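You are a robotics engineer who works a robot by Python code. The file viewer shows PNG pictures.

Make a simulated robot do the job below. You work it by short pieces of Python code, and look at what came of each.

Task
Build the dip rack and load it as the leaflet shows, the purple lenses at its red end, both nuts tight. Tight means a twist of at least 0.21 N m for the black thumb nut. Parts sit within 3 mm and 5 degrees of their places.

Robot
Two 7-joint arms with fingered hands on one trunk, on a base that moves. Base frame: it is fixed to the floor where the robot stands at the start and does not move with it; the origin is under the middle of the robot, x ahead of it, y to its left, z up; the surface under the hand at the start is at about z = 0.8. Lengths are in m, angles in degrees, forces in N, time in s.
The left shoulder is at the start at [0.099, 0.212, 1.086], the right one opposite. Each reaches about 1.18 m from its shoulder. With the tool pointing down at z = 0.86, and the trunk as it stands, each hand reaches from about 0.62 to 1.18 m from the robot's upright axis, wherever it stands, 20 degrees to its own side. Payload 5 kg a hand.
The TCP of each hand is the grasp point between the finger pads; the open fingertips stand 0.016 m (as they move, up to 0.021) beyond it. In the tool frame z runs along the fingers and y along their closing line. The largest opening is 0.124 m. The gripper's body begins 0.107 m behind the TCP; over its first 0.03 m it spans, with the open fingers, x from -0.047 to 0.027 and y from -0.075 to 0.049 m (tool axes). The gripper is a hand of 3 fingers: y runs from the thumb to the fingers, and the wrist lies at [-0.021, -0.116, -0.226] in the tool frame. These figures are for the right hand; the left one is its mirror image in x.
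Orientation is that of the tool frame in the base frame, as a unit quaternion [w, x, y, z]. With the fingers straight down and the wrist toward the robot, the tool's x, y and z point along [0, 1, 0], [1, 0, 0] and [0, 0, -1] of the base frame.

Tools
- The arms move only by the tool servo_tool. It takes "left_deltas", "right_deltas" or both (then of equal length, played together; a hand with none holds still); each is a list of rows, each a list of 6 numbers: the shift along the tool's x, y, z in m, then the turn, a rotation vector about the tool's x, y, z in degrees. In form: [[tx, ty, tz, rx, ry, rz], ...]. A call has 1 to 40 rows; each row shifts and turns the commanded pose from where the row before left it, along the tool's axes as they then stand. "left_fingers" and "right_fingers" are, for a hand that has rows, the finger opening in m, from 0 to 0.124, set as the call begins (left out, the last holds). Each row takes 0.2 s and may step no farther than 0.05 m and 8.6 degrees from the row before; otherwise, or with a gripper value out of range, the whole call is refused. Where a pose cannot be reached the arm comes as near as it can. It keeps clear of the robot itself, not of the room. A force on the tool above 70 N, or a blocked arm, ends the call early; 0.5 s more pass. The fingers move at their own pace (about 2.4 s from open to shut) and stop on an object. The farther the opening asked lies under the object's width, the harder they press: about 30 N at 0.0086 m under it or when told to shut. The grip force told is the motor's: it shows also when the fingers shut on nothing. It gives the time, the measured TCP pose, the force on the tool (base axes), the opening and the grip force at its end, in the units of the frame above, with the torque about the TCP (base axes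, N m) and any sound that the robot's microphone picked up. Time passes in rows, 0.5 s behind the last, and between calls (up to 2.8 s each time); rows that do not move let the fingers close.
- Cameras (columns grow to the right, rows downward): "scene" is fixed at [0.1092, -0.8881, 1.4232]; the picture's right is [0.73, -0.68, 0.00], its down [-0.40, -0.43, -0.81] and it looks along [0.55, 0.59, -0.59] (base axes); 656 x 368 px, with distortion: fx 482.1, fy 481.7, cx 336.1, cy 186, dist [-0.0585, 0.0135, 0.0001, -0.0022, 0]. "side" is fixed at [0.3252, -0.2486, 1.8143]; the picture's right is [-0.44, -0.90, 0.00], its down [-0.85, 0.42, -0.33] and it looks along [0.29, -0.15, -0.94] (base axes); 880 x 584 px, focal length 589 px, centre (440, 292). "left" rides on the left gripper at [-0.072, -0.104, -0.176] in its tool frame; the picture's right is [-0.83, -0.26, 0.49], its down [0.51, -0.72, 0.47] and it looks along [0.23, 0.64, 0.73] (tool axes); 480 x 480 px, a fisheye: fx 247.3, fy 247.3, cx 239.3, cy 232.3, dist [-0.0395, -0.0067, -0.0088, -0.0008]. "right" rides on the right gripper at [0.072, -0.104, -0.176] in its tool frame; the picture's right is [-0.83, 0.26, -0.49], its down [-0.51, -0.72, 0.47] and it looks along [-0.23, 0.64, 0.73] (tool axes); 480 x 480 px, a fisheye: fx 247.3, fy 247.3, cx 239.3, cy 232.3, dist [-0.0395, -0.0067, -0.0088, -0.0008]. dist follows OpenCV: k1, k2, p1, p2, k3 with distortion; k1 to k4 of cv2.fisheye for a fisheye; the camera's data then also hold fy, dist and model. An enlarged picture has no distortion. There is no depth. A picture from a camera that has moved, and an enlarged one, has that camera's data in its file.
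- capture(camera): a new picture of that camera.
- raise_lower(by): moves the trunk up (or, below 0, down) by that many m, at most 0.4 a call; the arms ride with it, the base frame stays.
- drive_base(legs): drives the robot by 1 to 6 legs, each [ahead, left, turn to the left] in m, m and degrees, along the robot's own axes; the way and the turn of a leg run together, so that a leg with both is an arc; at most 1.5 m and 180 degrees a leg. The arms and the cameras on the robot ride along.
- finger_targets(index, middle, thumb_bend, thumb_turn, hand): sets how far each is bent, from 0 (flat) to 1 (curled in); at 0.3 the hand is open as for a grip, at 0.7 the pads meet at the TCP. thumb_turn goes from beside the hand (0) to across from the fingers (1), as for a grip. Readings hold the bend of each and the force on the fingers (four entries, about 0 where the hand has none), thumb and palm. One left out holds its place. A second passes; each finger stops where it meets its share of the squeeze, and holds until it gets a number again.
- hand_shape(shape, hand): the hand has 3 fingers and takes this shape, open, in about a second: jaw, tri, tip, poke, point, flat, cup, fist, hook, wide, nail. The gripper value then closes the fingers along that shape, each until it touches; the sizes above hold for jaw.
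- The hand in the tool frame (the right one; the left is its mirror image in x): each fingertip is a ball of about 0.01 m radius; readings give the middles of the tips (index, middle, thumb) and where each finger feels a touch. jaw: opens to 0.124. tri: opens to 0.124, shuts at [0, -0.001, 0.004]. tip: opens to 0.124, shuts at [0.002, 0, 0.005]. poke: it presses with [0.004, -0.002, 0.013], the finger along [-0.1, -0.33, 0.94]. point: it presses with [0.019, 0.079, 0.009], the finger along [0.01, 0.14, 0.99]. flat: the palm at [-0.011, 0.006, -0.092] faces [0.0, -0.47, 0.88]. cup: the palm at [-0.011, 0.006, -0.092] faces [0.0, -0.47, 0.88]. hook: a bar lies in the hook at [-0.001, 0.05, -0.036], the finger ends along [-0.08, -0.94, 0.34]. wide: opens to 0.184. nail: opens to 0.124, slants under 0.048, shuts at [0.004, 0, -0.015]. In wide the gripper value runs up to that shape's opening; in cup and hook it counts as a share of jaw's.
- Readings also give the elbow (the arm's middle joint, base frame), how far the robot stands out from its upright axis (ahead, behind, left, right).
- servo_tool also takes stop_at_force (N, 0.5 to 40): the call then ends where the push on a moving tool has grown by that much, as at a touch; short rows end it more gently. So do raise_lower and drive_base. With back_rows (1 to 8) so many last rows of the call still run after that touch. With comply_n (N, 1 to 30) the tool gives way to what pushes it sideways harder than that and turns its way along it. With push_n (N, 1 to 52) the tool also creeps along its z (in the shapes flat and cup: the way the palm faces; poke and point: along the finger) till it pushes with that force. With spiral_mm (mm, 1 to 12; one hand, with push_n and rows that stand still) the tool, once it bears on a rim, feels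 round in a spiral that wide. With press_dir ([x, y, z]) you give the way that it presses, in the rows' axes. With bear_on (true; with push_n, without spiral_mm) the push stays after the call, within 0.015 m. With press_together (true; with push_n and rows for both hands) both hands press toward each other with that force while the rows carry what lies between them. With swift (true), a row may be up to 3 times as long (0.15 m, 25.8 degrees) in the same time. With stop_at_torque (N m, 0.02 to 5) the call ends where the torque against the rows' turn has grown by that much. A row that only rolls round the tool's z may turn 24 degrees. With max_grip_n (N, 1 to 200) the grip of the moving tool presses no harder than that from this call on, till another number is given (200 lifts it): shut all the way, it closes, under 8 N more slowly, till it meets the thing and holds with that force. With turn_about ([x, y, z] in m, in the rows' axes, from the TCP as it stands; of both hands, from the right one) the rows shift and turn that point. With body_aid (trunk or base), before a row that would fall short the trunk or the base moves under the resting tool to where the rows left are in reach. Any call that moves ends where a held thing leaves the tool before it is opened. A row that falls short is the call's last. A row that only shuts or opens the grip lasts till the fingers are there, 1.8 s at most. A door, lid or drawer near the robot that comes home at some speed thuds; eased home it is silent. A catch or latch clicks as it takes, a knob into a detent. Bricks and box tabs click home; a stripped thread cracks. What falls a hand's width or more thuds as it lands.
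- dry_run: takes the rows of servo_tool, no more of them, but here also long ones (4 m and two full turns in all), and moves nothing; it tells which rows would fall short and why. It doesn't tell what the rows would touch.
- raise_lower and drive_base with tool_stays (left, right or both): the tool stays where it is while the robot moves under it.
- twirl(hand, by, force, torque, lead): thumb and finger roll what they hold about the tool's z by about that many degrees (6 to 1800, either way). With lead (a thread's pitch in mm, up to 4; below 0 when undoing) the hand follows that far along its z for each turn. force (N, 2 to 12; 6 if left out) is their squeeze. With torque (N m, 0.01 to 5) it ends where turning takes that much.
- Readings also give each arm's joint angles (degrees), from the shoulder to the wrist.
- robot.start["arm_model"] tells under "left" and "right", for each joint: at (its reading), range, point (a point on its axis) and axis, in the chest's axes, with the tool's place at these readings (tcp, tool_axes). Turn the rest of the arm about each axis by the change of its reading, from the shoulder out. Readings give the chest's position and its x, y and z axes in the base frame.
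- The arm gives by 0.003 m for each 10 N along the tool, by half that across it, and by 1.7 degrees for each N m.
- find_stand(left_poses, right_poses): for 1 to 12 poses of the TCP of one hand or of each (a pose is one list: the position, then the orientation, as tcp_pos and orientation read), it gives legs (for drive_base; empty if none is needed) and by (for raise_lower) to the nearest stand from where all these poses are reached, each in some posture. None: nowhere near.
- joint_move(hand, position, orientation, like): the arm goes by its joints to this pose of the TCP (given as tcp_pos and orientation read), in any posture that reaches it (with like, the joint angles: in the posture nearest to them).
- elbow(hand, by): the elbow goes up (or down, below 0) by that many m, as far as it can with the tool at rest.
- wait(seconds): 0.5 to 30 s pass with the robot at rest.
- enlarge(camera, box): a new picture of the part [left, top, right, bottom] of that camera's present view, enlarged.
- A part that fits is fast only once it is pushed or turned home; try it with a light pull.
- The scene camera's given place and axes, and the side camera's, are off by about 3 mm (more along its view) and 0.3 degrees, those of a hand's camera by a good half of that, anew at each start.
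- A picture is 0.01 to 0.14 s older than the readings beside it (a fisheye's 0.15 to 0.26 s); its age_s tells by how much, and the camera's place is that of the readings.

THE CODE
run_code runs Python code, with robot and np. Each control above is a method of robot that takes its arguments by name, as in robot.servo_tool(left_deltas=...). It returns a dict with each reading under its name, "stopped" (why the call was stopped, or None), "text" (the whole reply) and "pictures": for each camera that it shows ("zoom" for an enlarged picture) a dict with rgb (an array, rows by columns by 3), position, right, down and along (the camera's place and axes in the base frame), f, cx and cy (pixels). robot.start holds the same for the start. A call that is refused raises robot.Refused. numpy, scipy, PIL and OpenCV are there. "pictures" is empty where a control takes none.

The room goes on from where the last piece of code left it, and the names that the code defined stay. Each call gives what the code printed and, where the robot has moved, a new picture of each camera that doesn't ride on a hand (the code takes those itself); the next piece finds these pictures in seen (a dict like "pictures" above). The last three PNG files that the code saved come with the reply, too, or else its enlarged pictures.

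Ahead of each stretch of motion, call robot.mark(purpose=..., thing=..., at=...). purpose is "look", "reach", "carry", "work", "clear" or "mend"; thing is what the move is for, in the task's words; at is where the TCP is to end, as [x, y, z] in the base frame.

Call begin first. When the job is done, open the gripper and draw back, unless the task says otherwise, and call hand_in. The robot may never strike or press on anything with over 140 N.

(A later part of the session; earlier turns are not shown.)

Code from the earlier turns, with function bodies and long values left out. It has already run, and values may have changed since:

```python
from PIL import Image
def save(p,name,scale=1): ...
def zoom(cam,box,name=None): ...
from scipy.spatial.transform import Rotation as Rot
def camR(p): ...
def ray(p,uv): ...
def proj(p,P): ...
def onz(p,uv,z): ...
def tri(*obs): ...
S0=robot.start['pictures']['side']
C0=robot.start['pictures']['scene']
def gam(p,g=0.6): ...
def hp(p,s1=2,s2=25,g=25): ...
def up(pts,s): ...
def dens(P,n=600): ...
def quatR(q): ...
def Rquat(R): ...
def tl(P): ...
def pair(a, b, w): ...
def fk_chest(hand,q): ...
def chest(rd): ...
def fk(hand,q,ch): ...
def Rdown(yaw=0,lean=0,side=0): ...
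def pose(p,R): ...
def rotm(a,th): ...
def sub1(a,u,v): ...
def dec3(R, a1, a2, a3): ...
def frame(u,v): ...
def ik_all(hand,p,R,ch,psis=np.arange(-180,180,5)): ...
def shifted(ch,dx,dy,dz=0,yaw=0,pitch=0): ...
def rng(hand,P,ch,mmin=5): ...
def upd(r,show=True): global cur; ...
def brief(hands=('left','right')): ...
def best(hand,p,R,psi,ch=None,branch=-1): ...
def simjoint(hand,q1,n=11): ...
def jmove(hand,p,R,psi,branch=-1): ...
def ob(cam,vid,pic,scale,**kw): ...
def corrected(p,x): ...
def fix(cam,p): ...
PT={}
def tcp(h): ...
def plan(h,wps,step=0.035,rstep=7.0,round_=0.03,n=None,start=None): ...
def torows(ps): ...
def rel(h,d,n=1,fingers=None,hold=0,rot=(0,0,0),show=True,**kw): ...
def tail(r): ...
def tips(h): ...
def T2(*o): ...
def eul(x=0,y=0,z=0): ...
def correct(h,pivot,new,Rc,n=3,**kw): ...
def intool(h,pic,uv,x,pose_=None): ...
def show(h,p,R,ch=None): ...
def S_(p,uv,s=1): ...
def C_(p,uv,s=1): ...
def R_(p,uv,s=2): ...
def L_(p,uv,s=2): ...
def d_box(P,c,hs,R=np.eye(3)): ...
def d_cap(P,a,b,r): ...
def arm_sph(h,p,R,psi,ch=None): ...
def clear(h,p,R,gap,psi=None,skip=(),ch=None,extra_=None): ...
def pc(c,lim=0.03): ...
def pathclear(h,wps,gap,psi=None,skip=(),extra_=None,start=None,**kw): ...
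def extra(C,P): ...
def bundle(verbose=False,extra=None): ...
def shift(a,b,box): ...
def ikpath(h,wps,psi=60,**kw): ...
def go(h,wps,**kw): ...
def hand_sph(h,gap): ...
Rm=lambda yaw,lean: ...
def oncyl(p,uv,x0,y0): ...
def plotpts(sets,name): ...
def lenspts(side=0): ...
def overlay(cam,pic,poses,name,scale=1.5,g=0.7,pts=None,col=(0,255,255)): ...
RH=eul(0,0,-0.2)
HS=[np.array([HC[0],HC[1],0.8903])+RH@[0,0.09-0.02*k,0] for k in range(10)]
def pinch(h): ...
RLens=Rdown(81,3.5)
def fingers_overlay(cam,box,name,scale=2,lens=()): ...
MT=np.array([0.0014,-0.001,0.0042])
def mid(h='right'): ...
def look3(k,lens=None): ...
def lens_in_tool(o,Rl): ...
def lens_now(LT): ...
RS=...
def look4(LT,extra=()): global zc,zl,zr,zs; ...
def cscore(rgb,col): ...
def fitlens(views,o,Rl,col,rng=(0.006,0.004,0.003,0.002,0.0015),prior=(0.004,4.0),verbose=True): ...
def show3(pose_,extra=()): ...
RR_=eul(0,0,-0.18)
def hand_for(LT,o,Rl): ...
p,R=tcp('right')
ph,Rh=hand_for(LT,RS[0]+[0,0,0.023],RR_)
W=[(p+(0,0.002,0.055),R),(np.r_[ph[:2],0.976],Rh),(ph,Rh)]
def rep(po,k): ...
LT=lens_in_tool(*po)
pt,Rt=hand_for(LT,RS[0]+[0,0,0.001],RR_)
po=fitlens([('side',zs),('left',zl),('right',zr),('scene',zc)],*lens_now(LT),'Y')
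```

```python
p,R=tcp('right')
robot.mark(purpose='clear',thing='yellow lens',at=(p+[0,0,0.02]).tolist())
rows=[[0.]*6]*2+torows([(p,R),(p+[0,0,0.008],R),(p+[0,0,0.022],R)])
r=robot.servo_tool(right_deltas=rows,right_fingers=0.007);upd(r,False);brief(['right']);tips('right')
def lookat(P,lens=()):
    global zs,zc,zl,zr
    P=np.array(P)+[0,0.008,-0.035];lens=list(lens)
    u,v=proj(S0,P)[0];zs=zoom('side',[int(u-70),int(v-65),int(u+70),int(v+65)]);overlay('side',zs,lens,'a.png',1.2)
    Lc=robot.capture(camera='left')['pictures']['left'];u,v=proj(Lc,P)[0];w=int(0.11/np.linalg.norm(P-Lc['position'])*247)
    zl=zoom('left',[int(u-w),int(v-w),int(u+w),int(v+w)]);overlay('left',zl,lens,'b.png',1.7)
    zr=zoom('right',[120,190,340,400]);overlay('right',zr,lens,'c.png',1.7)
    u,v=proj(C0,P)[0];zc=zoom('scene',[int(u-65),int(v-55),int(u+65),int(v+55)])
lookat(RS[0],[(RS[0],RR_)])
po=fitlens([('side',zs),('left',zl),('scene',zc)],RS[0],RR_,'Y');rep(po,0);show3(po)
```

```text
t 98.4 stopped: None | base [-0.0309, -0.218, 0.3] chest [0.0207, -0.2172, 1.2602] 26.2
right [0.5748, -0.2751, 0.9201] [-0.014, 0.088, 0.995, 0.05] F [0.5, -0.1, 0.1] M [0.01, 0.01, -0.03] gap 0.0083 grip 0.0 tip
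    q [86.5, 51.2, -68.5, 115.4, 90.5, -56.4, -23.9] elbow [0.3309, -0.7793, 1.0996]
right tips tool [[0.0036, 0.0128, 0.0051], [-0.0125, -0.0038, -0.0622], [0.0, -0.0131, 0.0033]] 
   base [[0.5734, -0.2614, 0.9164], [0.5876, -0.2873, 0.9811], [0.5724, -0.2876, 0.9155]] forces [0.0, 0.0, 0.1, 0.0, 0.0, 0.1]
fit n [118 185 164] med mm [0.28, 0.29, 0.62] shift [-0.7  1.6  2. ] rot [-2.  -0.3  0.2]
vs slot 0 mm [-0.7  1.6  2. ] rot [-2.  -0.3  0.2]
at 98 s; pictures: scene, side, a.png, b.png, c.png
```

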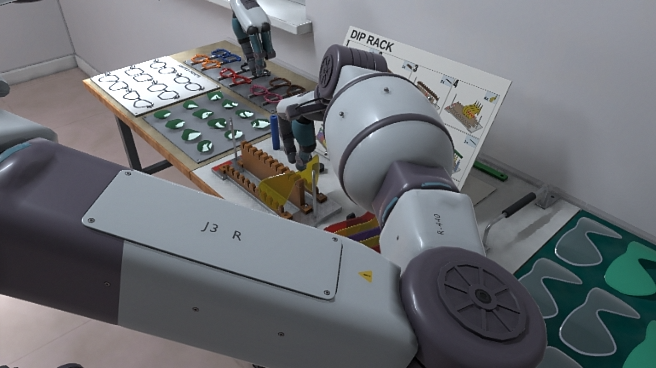

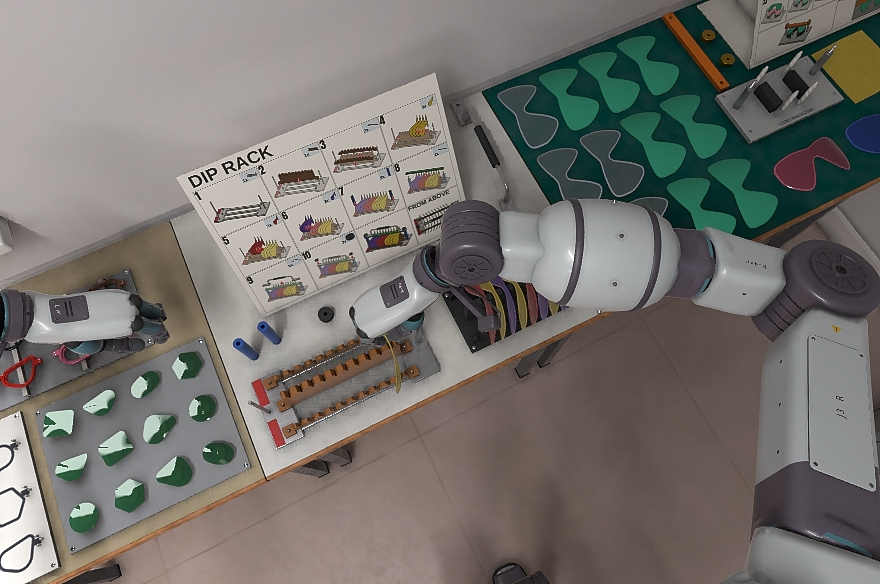

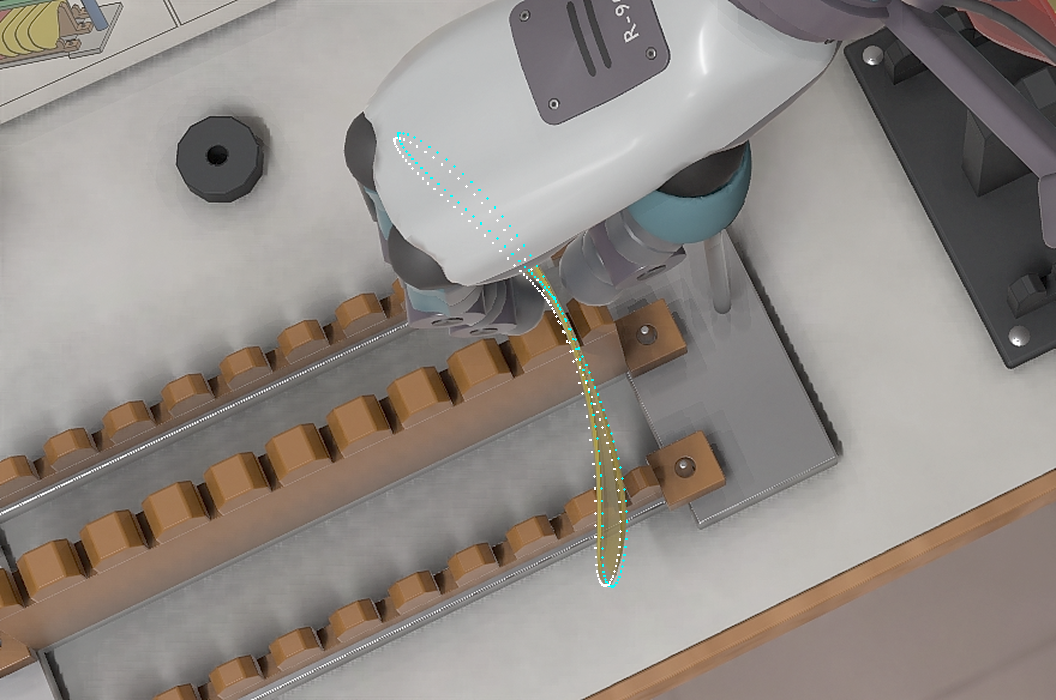

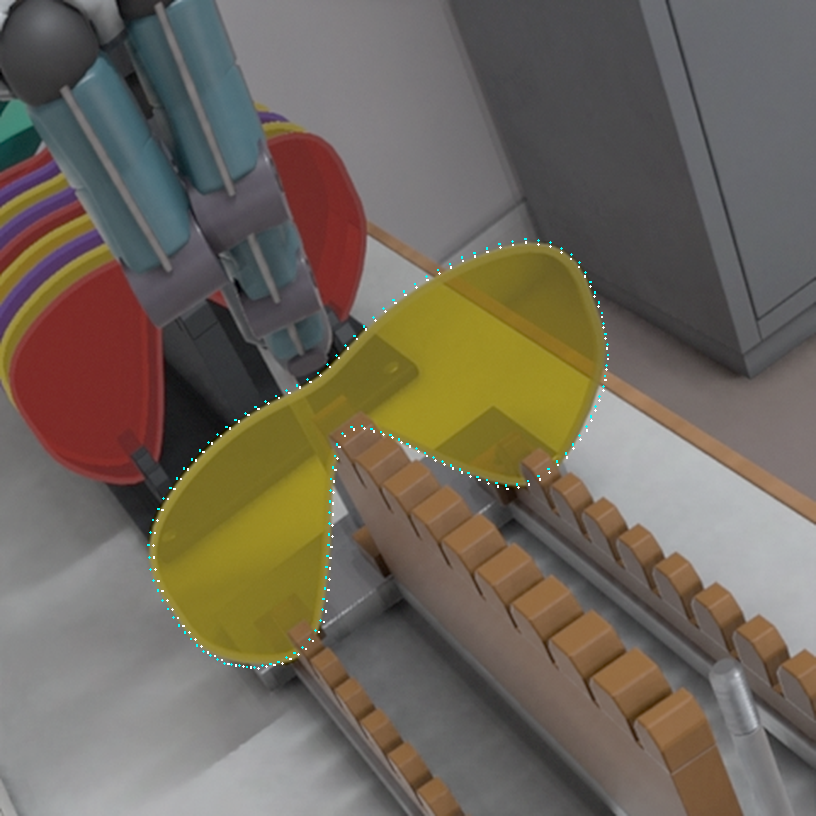

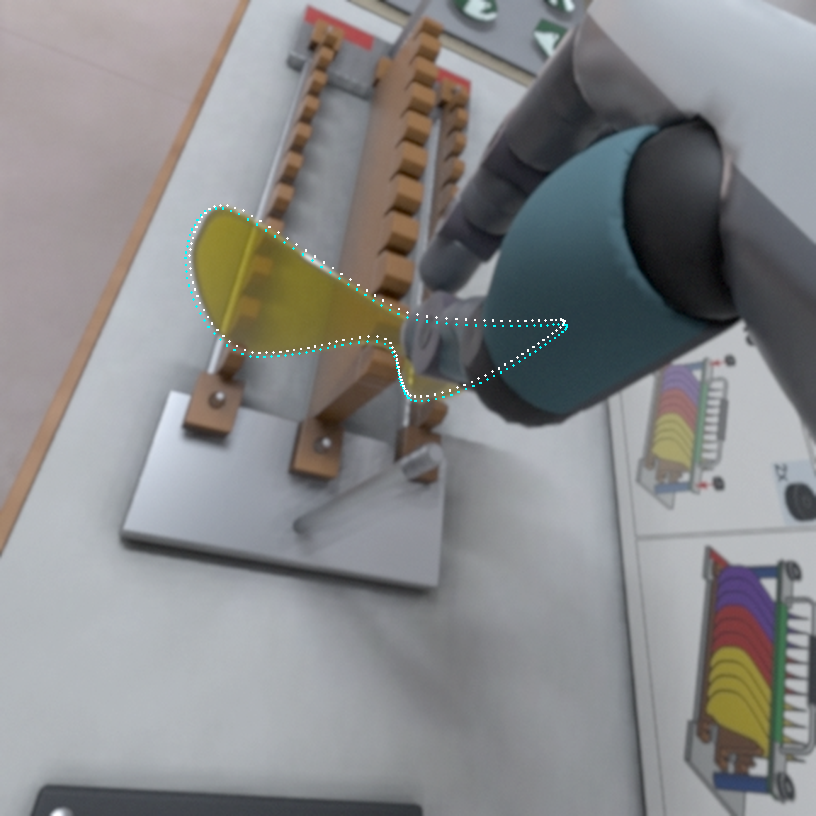

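```python
L=lenspts(0);print('outline range',L.min(0),L.max(0))
c=L[np.abs(L[:,0])<0.003];print(c.round(4))
for xx in(0.004,0.006,0.008,0.035,0.04,0.045,0.05):
    c=L[np.abs(L[:,0]-xx)<0.0012];print(xx,c.round(4).tolist())
print([k for k in PT.keys()])
Lc=robot.capture(camera='left')['pictures']['left']
u,v=proj(Lc,RS[0]+[0,0.01,-0.025])[0];z1=zoom('left',[int(u-25),int(v-25),int(u+25),int(v+25)]);save(z1,'a.png')
u,v=proj(C0,RS[0]+[0,0.01,-0.04])[0];z2=zoom('scene',[int(u-45),int(v-30),int(u+45),int(v+30)]);Image.fromarray(gam(z2,0.6)).resize((1312,736)).save('b.png')
z3=zoom('right',[170,240,260,330]);save(z3,'c.png')
```

```text
outline range [-0.0761  0.     -0.0741] [0.0761 0.0225 0.0069]
[[ 0.      0.      0.    ]
 [ 0.0012  0.      0.0001]
 [ 0.0024  0.      0.0002]
 [ 0.0027  0.     -0.0225]
 [ 0.0016  0.     -0.022 ]
 [ 0.0005  0.     -0.0215]
 [-0.0005  0.     -0.0215]
 [-0.0016  0.     -0.022 ]
 [-0.0027  0.     -0.0225]
 [-0.0024  0.      0.0002]
 [-0.0012  0.      0.0001]
 [-0.      0.      0.    ]]
0.004 [[0.0036, 0.0, 0.0004], [0.0048, 0.0001, 0.0005], [0.0046, 0.0001, -0.0239], [0.0038, 0.0001, -0.023]]
0.006 [[0.006, 0.0001, 0.0007], [0.0071, 0.0002, 0.001], [0.0068, 0.0002, -0.0268], [0.0061, 0.0001, -0.0258], [0.0053, 0.0001, -0.0249]]
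0.008 [[0.0071, 0.0002, 0.001], [0.0083, 0.0002, 0.0013], [0.009, 0.0003, -0.0297], [0.0083, 0.0002, -0.0287], [0.0075, 0.0002, -0.0277], [0.0068, 0.0002, -0.0268]]
0.035 [[0.0339, 0.0042, 0.0064], [0.035, 0.0044, 0.0065], [0.0362, 0.0048, 0.0066], [0.0353, 0.0045, -0.071], [0.0346, 0.0044, -0.07], [0.0339, 0.0042, -0.0691]]
0.04 [[0.0396, 0.0057, 0.0069], [0.0408, 0.0061, 0.0069], [0.0404, 0.006, -0.0738], [0.0394, 0.0057, -0.0733]]
0.045 [[0.0442, 0.0072, 0.0068], [0.0454, 0.0076, 0.0068], [0.0461, 0.0078, -0.0741], [0.045, 0.0074, -0.074], [0.0438, 0.007, -0.074]]
0.05 [[0.0499, 0.0092, 0.0066], [0.051, 0.0096, 0.0064], [0.0504, 0.0094, -0.0727], [0.0493, 0.009, -0.0731]]
['cLfi', 'cLfo', 'cLni', 'cLno', 'cRfi', 'cRfo', 'cRni', 'cRno', 'hdF', 'hdN', 'lowLn', 'lowRn', 'nut1', 'pinLf', 'pinLm', 'pinLn', 'pinRf', 'pinRm', 'pinRn', 'rodL', 'rodR', 'scLf', 'scLn', 'scRf', 'scRn', 'sp1', 'sp2', 'tallL', 'tallR']
at 98 s; pictures: a.png, b.png, c.png
```

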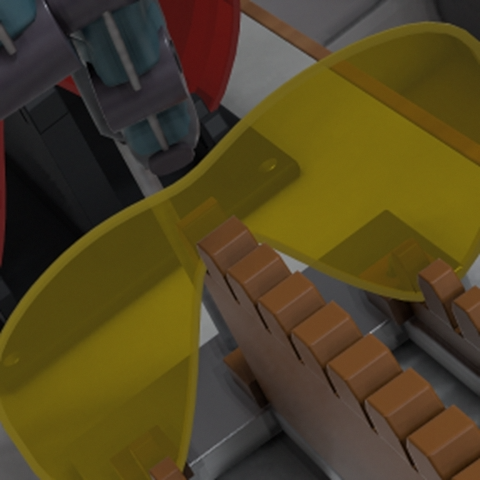

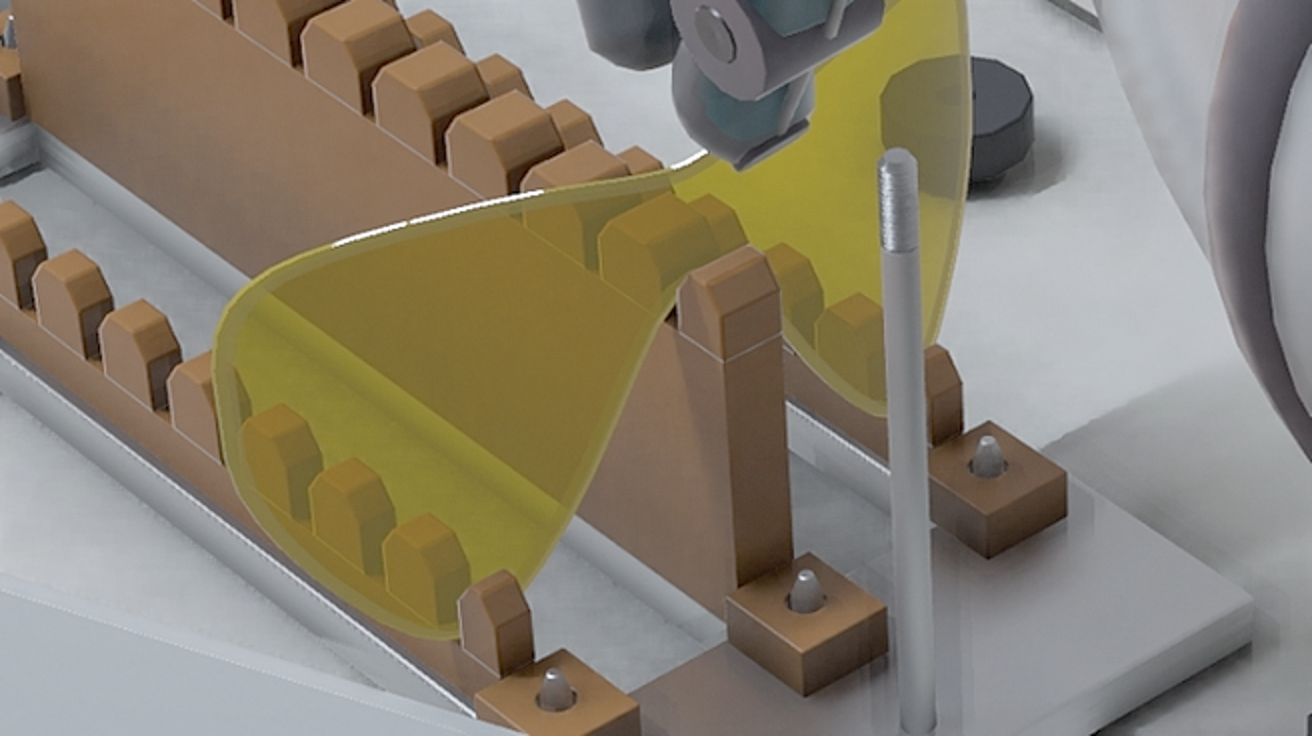

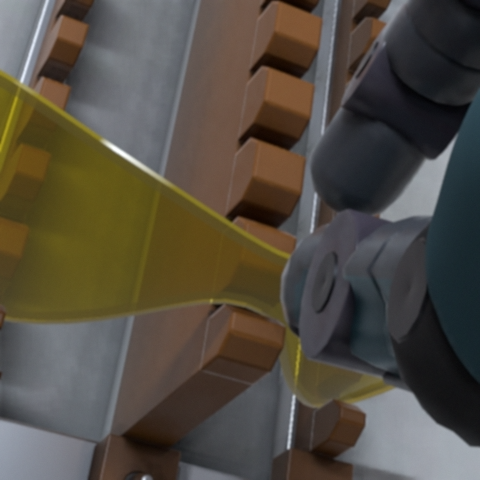

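```python
RS=np.array(RS);RS[:,2]=0.8962;RS[:,0]-=0.0005
print(np.degrees(Rot.from_matrix(tcp('right')[1]@RLens.T).as_rotvec()), np.degrees(Rot.from_matrix(RR_@RH.T).as_rotvec()))
def hover(k,dz=0.014,gap=0.003,thing='lens',dry=False,off=(0,0,0)):
    p,R=tcp('right');t=HS[k]+[0,0,dz]+np.array(off)-RLens@MT
    wp=[(np.array([p[0],p[1]-0.002,0.955]),R),(np.array([t[0],t[1]+0.004,0.950]),RLens),(t,RLens)]
    if not dry: robot.mark(purpose='reach',thing=thing,at=t.tolist())
    return go('right',wp,fingers=gap,step=0.03,round_=0.025,hold=2,dry=dry)
hover(2,dry=True)
hover(2,thing='yellow lens')
print('mid-HS',((mid()-HS[2])*1000).round(1));tips('right')
look3(2,[(HS[j],RH) for j in(1,2,3)])
```

```text
[ 2.3877  1.7293 -1.044 ] [0.   0.   0.02]
13 every row is in reach
right fingertips at the last pose, as now bent (base frame): [[0.576, -0.456, 0.904], [0.589, -0.479, 0.97], [0.575, -0.482, 0.905]]
t 101.2 stopped: None | base [-0.0308, -0.218, 0.3] chest [0.0223, -0.2178, 1.2588] 26.3
right [0.5766, -0.4716, 0.9088] [0.001, 0.076, 0.997, 0.031] F [0.4, 0.0, -0.7] M [0.02, -0.02, -0.01] gap 0.0027 grip 0.1 tip
    q [81.0, 68.3, -62.9, 111.3, 106.0, -59.8, -49.5] elbow [0.2225, -0.8625, 1.1434]
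   >> ['left_mean force: [-0.16, -0.14, 0.53]', 'right_mean force: [0.46, -0.25, 0.1]']
mid-HS [-0.4 -2.3 14.2]
right tips tool [[0.0036, 0.0116, 0.0051], [-0.0136, -0.0044, -0.0568], [-0.0001, -0.0118, 0.004]] 
   base [[0.5748, -0.4593, 0.9044], [0.589, -0.4815, 0.9652], [0.5749, -0.483, 0.9041]] forces [0.1, 0.1, 0.0, 0.1, 0.0, 0.0]
at 101 s; pictures: scene, side, a.png, b.png, c.png
```

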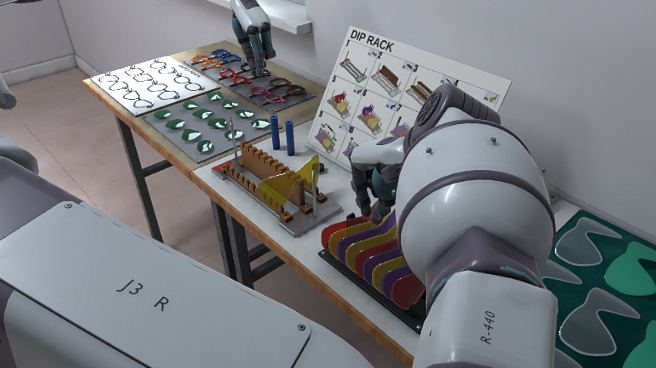

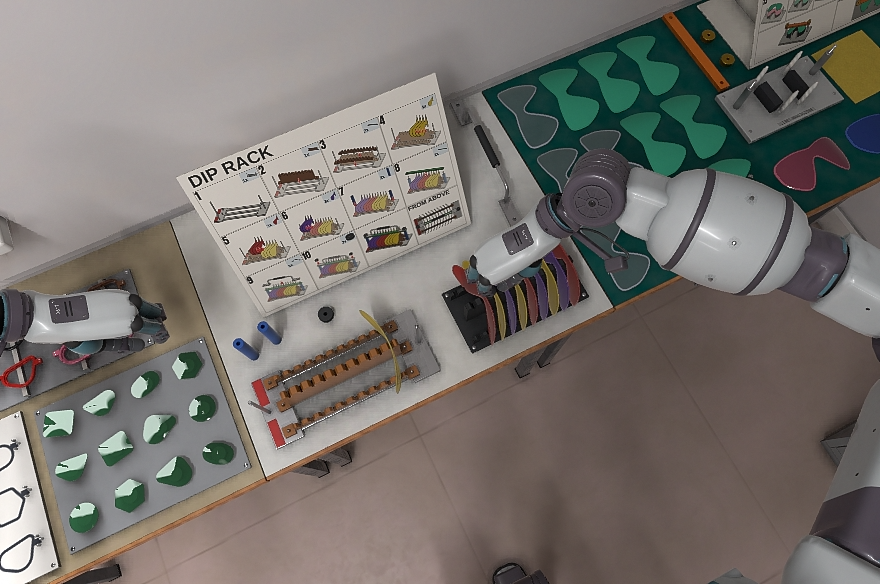

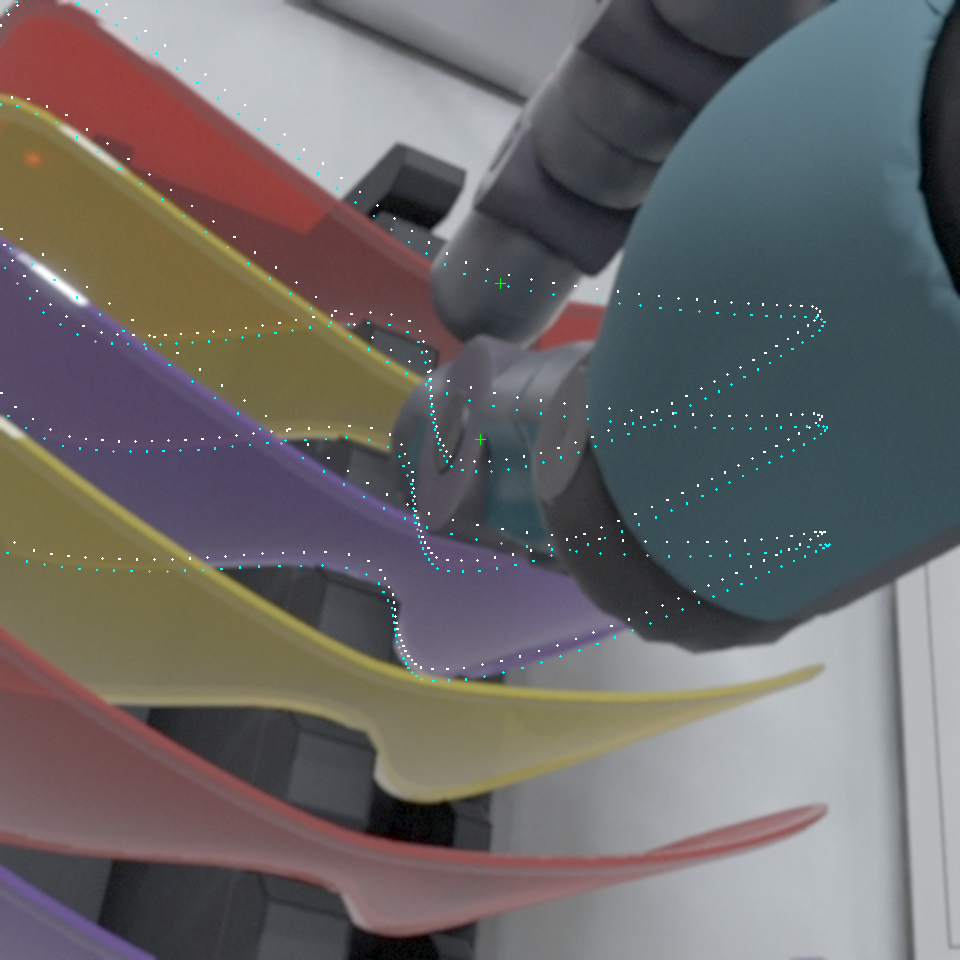

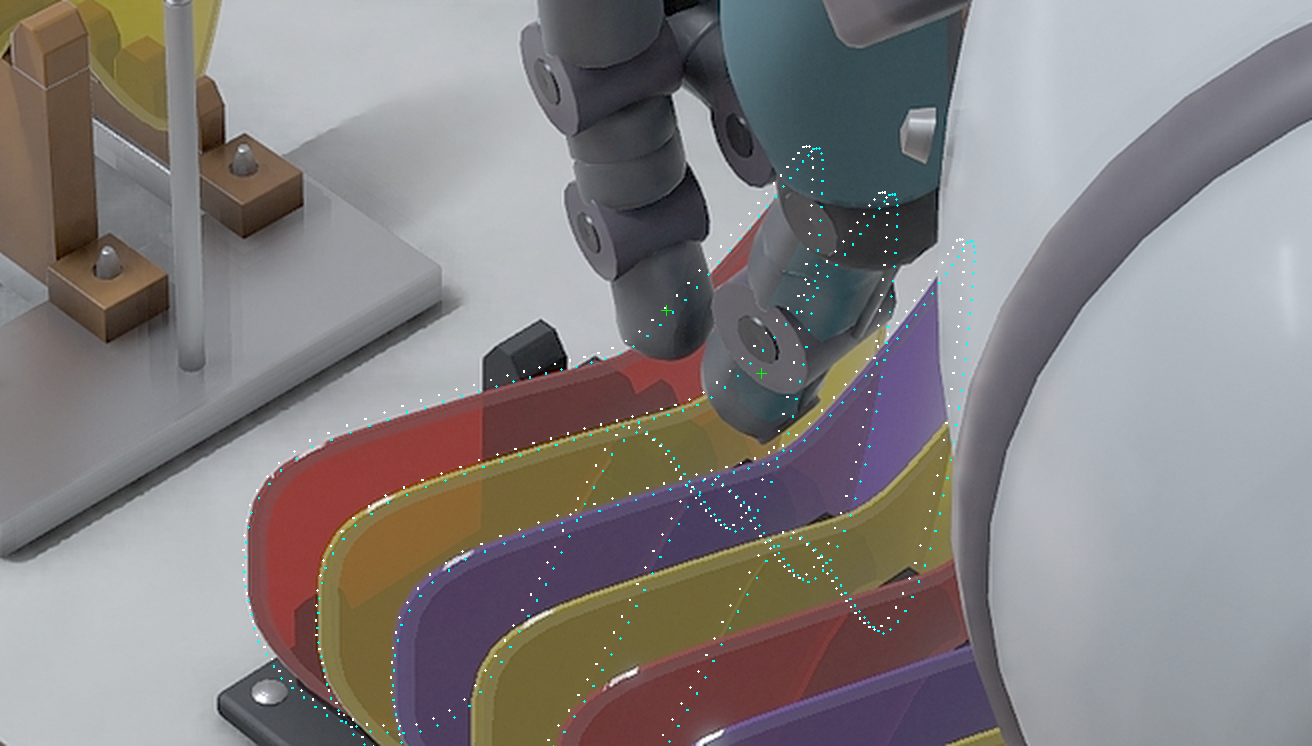

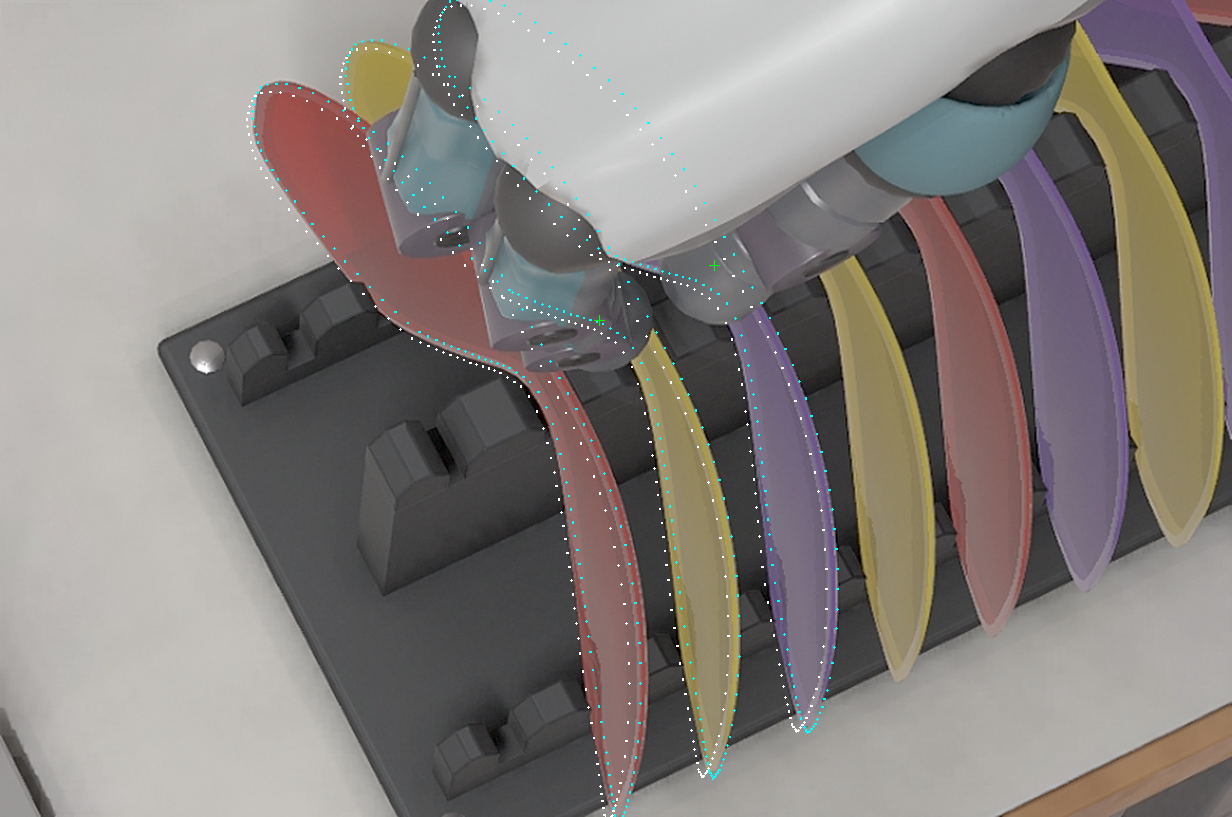

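```python
r=rel('right',[0.0003,0.0008,-0.0125],n=4,stop_at_force=3.0,hold=2)
print('mid-HS',((mid()-HS[2])*1000).round(1));tips('right')
look3(2,[(HS[j],RH) for j in(1,2,3)])
```

```text
t 102.6 stopped: stopped in row 5 (right hand): the force on the tool changed by as much as was asked; the commanded pose now lies on the row's line, as far along as the tool got | base [-0.0308, -0.218, 0.3] chest [0.0225, -0.2178, 1.2588] 26.3
right [0.5771, -0.47, 0.9002] [0.001, 0.076, 0.997, 0.031] F [0.6, -0.3, -0.4] M [-0.01, -0.01, 0.02] gap 0.0035 grip 0.2 tip
    q [80.3, 68.0, -62.9, 111.1, 105.5, -59.3, -49.7] elbow [0.2215, -0.8592, 1.1405]
   >> ["stopped in row 5 (right hand): the force on the tool changed by as much as was asked; the commanded pose now lies on the row's line, as far along as the tool got", 'right_touch: [[0.0067, 0.0197, 0.0104], -, [-0.0014, -0.0206, 0.0081]]']
mid-HS [ 0.1 -0.7  5.6]
right tips tool [[0.0036, 0.0116, 0.0051], [-0.0136, -0.0044, -0.0568], [-0.0003, -0.012, 0.0022]] 
   base [[0.5753, -0.4577, 0.8958], [0.5895, -0.4799, 0.9566], [0.5756, -0.4817, 0.8973]] forces [1.1, 0.0, 0.0, 0.0, 0.7, 0.1]
at 103 s; pictures: scene, side, a.png, b.png, c.png
```

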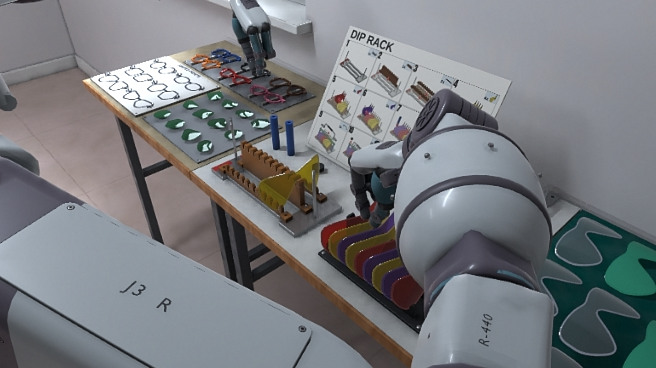

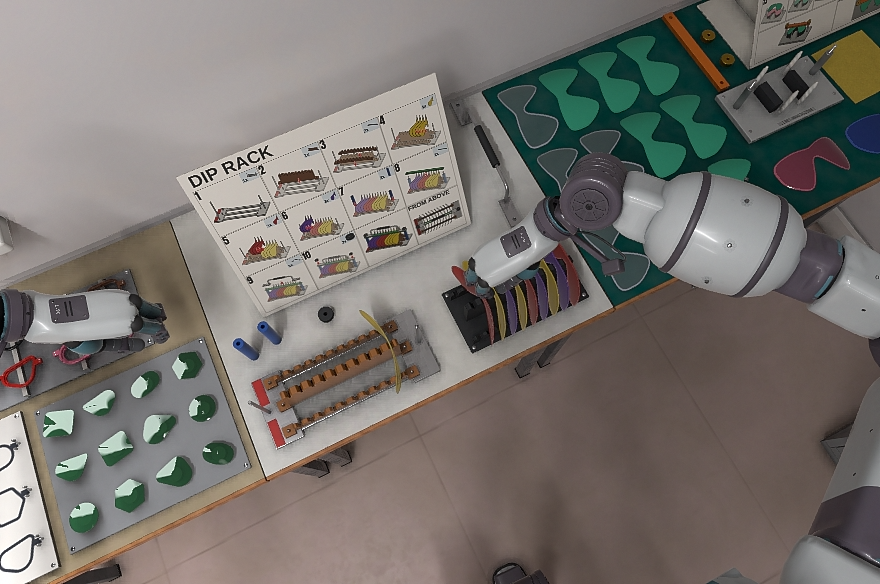

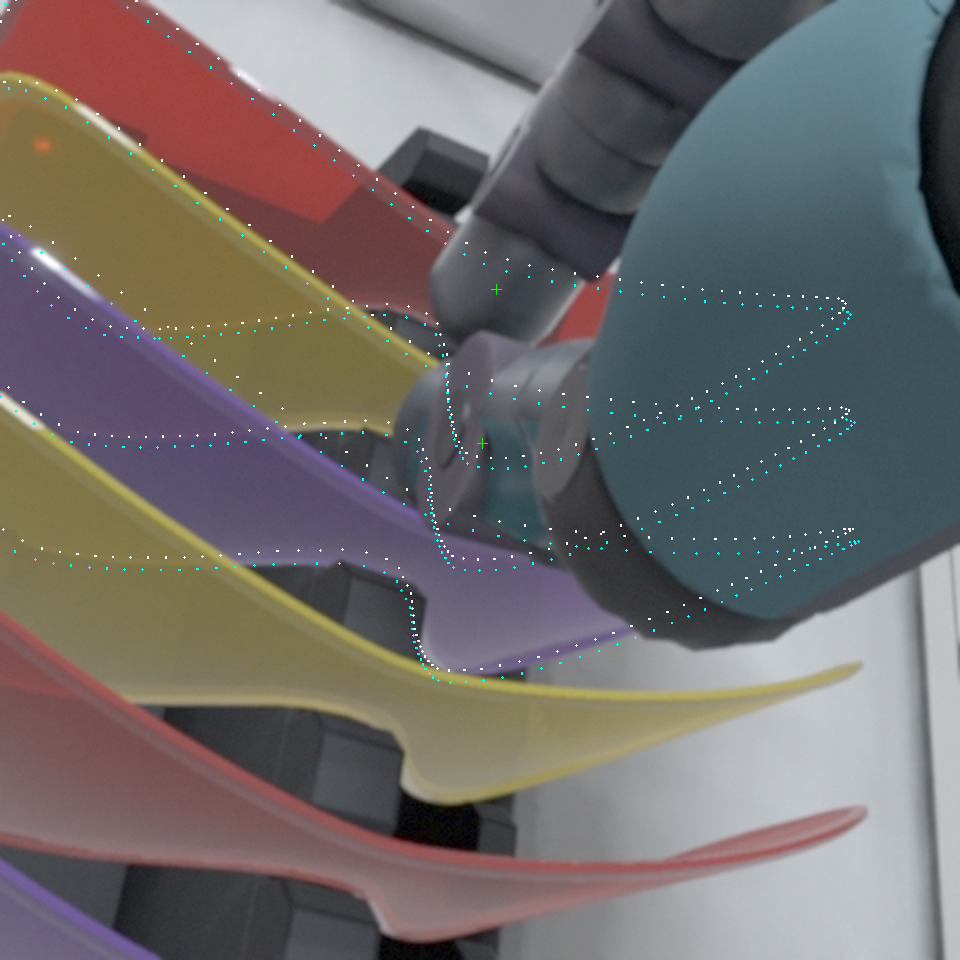

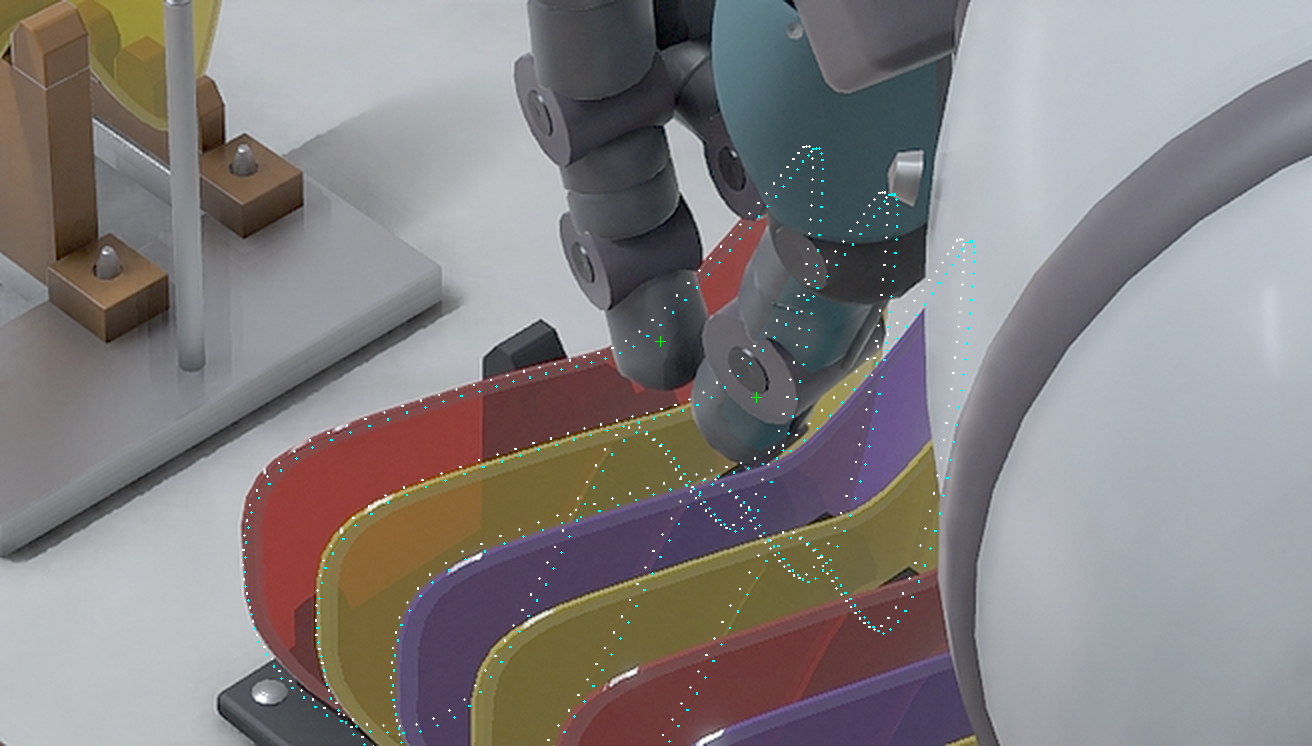

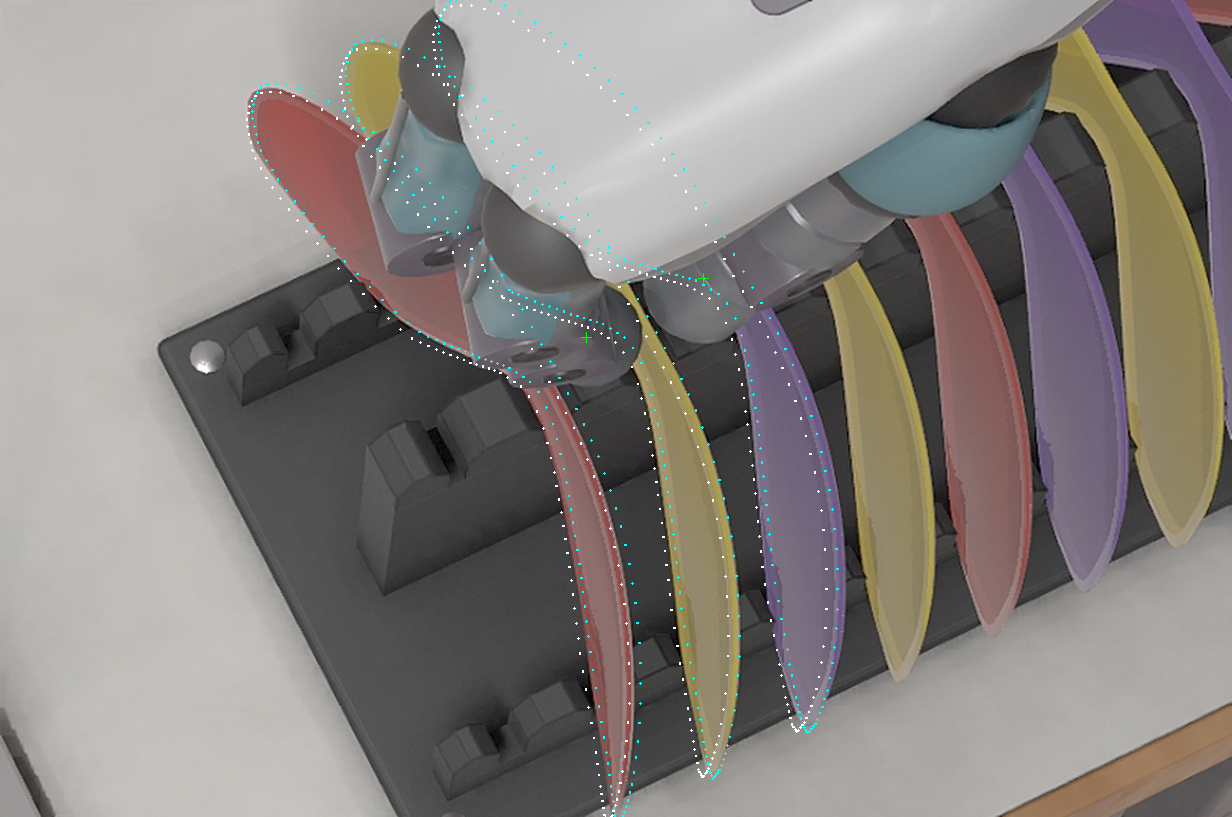

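```python
r=rel('right',[0,0.0003,-0.004],n=4,fingers=0.0,max_grip_n=3,hold=2)
print('mid-HS',((mid()-HS[2])*1000).round(1));tips('right')
```

```text
t 104.2 stopped: None | base [-0.0308, -0.218, 0.3] chest [0.022, -0.2177, 1.2589] 26.2
right [0.5775, -0.4687, 0.8995] [0.002, 0.076, 0.997, 0.031] F [-1.9, -1.8, 5.5] M [-0.01, 0.05, -0.01] gap 0.0001 grip 2.7 tip
    q [80.1, 67.8, -62.9, 110.9, 105.3, -59.2, -49.8] elbow [0.2174, -0.8608, 1.1391]
   >> ['left_mean force: [0.09, -0.08, -0.38]', 'right_mean force: [-0.97, -1.3, 5.71]', 'right_touch: [[0.0013, 0.0013, 0.0075], -, [0.0015, -0.0008, 0.0084]]']
mid-HS [0.5 0.6 4.9]
right tips tool [[0.0033, 0.0082, 0.0045], [-0.0134, -0.0036, -0.0631], [0.0007, -0.0086, 0.0029]] 
   base [[0.5755, -0.4598, 0.8955], [0.5897, -0.4782, 0.9622], [0.5755, -0.4769, 0.8961]] forces [3.3, 0.0, 0.0, 0.1, 5.2, 0.0]
at 104 s; pictures: scene, side
```

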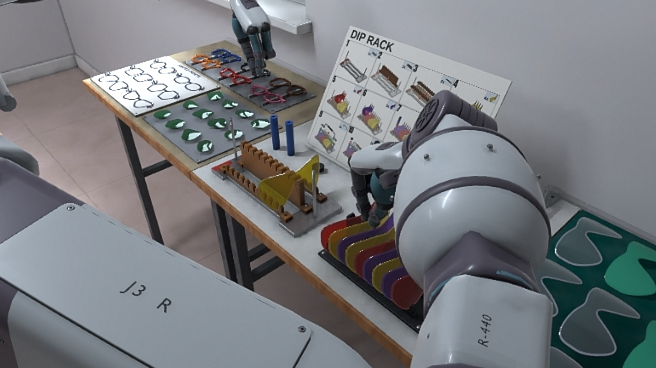

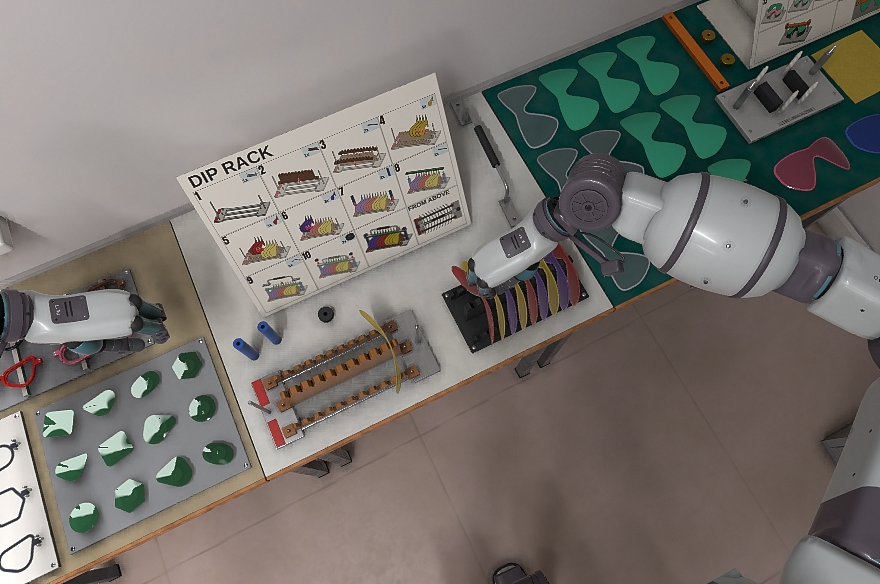

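```python
r=rel('right',[0,-0.0005,-0.0015],n=2,fingers=0.0,max_grip_n=1,hold=2)
print('mid-HS',((mid()-HS[2])*1000).round(1));tips('right')
```

```text
t 105.2 stopped: None | base [-0.0308, -0.2179, 0.3] chest [0.0222, -0.2176, 1.2588] 26.3
right [0.5761, -0.4698, 0.8964] [0.002, 0.076, 0.997, 0.031] F [-0.1, -1.6, 5.4] M [-0.03, 0.04, -0.01] gap 0.0001 grip 0.8 tip
    q [80.0, 67.8, -63.0, 110.9, 105.3, -59.0, -49.9] elbow [0.2174, -0.8608, 1.1391]
   >> ['left_mean force: [-0.27, 0.17, -0.01]', 'right_mean force: [-0.71, -0.98, 5.49]', 'right_touch: [[0.0032, 0.004, 0.006], -, [0.0022, -0.0023, 0.0058]]']
mid-HS [-0.9 -0.5  1.8]
right tips tool [[0.003, 0.008, 0.0061], [-0.0127, -0.0036, -0.0603], [0.0002, -0.0097, 0.004]] 
   base [[0.5744, -0.4611, 0.8908], [0.5876, -0.479, 0.9564], [0.5745, -0.4791, 0.8918]] forces [3.2, 0.1, 0.1, 0.0, 3.4, 0.0]
at 105 s; pictures: scene, side
```

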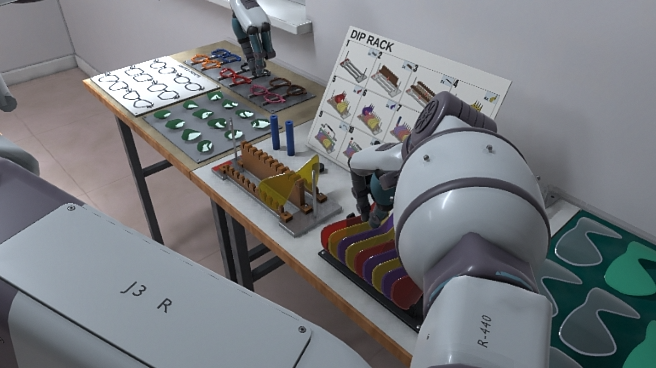

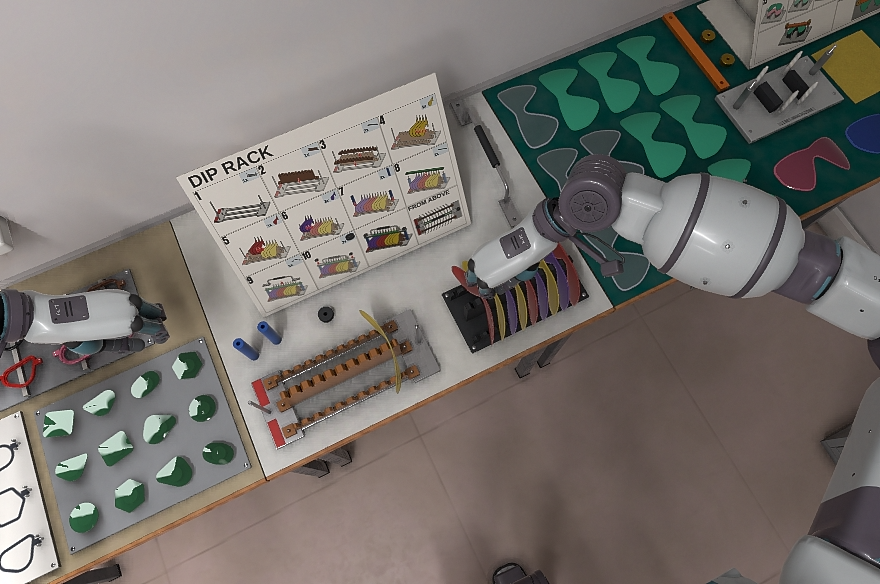

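```python
robot.mark(purpose='carry',thing='yellow lens',at=(RS[1]+[0,0,0.008]).tolist())
p,R=tcp('right')
rows=[[0.]*6]*3+torows([(p+[0,0,z],R) for z in(0,0.003,0.008,0.016,0.028)])+[[0.]*6]*2
r=robot.servo_tool(right_deltas=rows,right_fingers=0.0,max_grip_n=10);upd(r,False);brief(['right']);tail(r);tips('right')
LT0=LT
LT=lens_in_tool(mid()+[0,0.0005,-0.002],RH)
look4(LT,[(HS[j],RH) for j in(1,3)])
```

```text
t 107.1 stopped: None | base [-0.0308, -0.2179, 0.3] chest [0.0225, -0.2177, 1.2588] 26.3
right [0.5758, -0.47, 0.9218] [0.001, 0.076, 0.997, 0.03] F [0.5, -0.6, -0.2] M [0.03, 0.02, 0.01] gap 0.0001 grip 9.3 tip
    q [81.4, 68.2, -61.5, 111.7, 106.0, -61.0, -48.4] elbow [0.2214, -0.8612, 1.1468]
   >> ['left_mean force: [0.21, -0.2, 0.02]', 'right_mean force: [-0.21, 0.05, -0.16]', 'right_touch: [[0.0031, 0.0014, 0.0061], -, [0.0018, -0.0008, 0.0058]]']
right tips tool [[0.0041, 0.0082, 0.005], [-0.0126, -0.0031, -0.0698], [-0.0006, -0.0073, 0.004]] 
   base [[0.573, -0.461, 0.9173], [0.5873, -0.4791, 0.9913], [0.5753, -0.4771, 0.9174]] forces [8.9, 0.0, 0.1, 0.1, 8.9, 0.0]
at 107 s; pictures: scene, side, a.png, b.png, c.png
```

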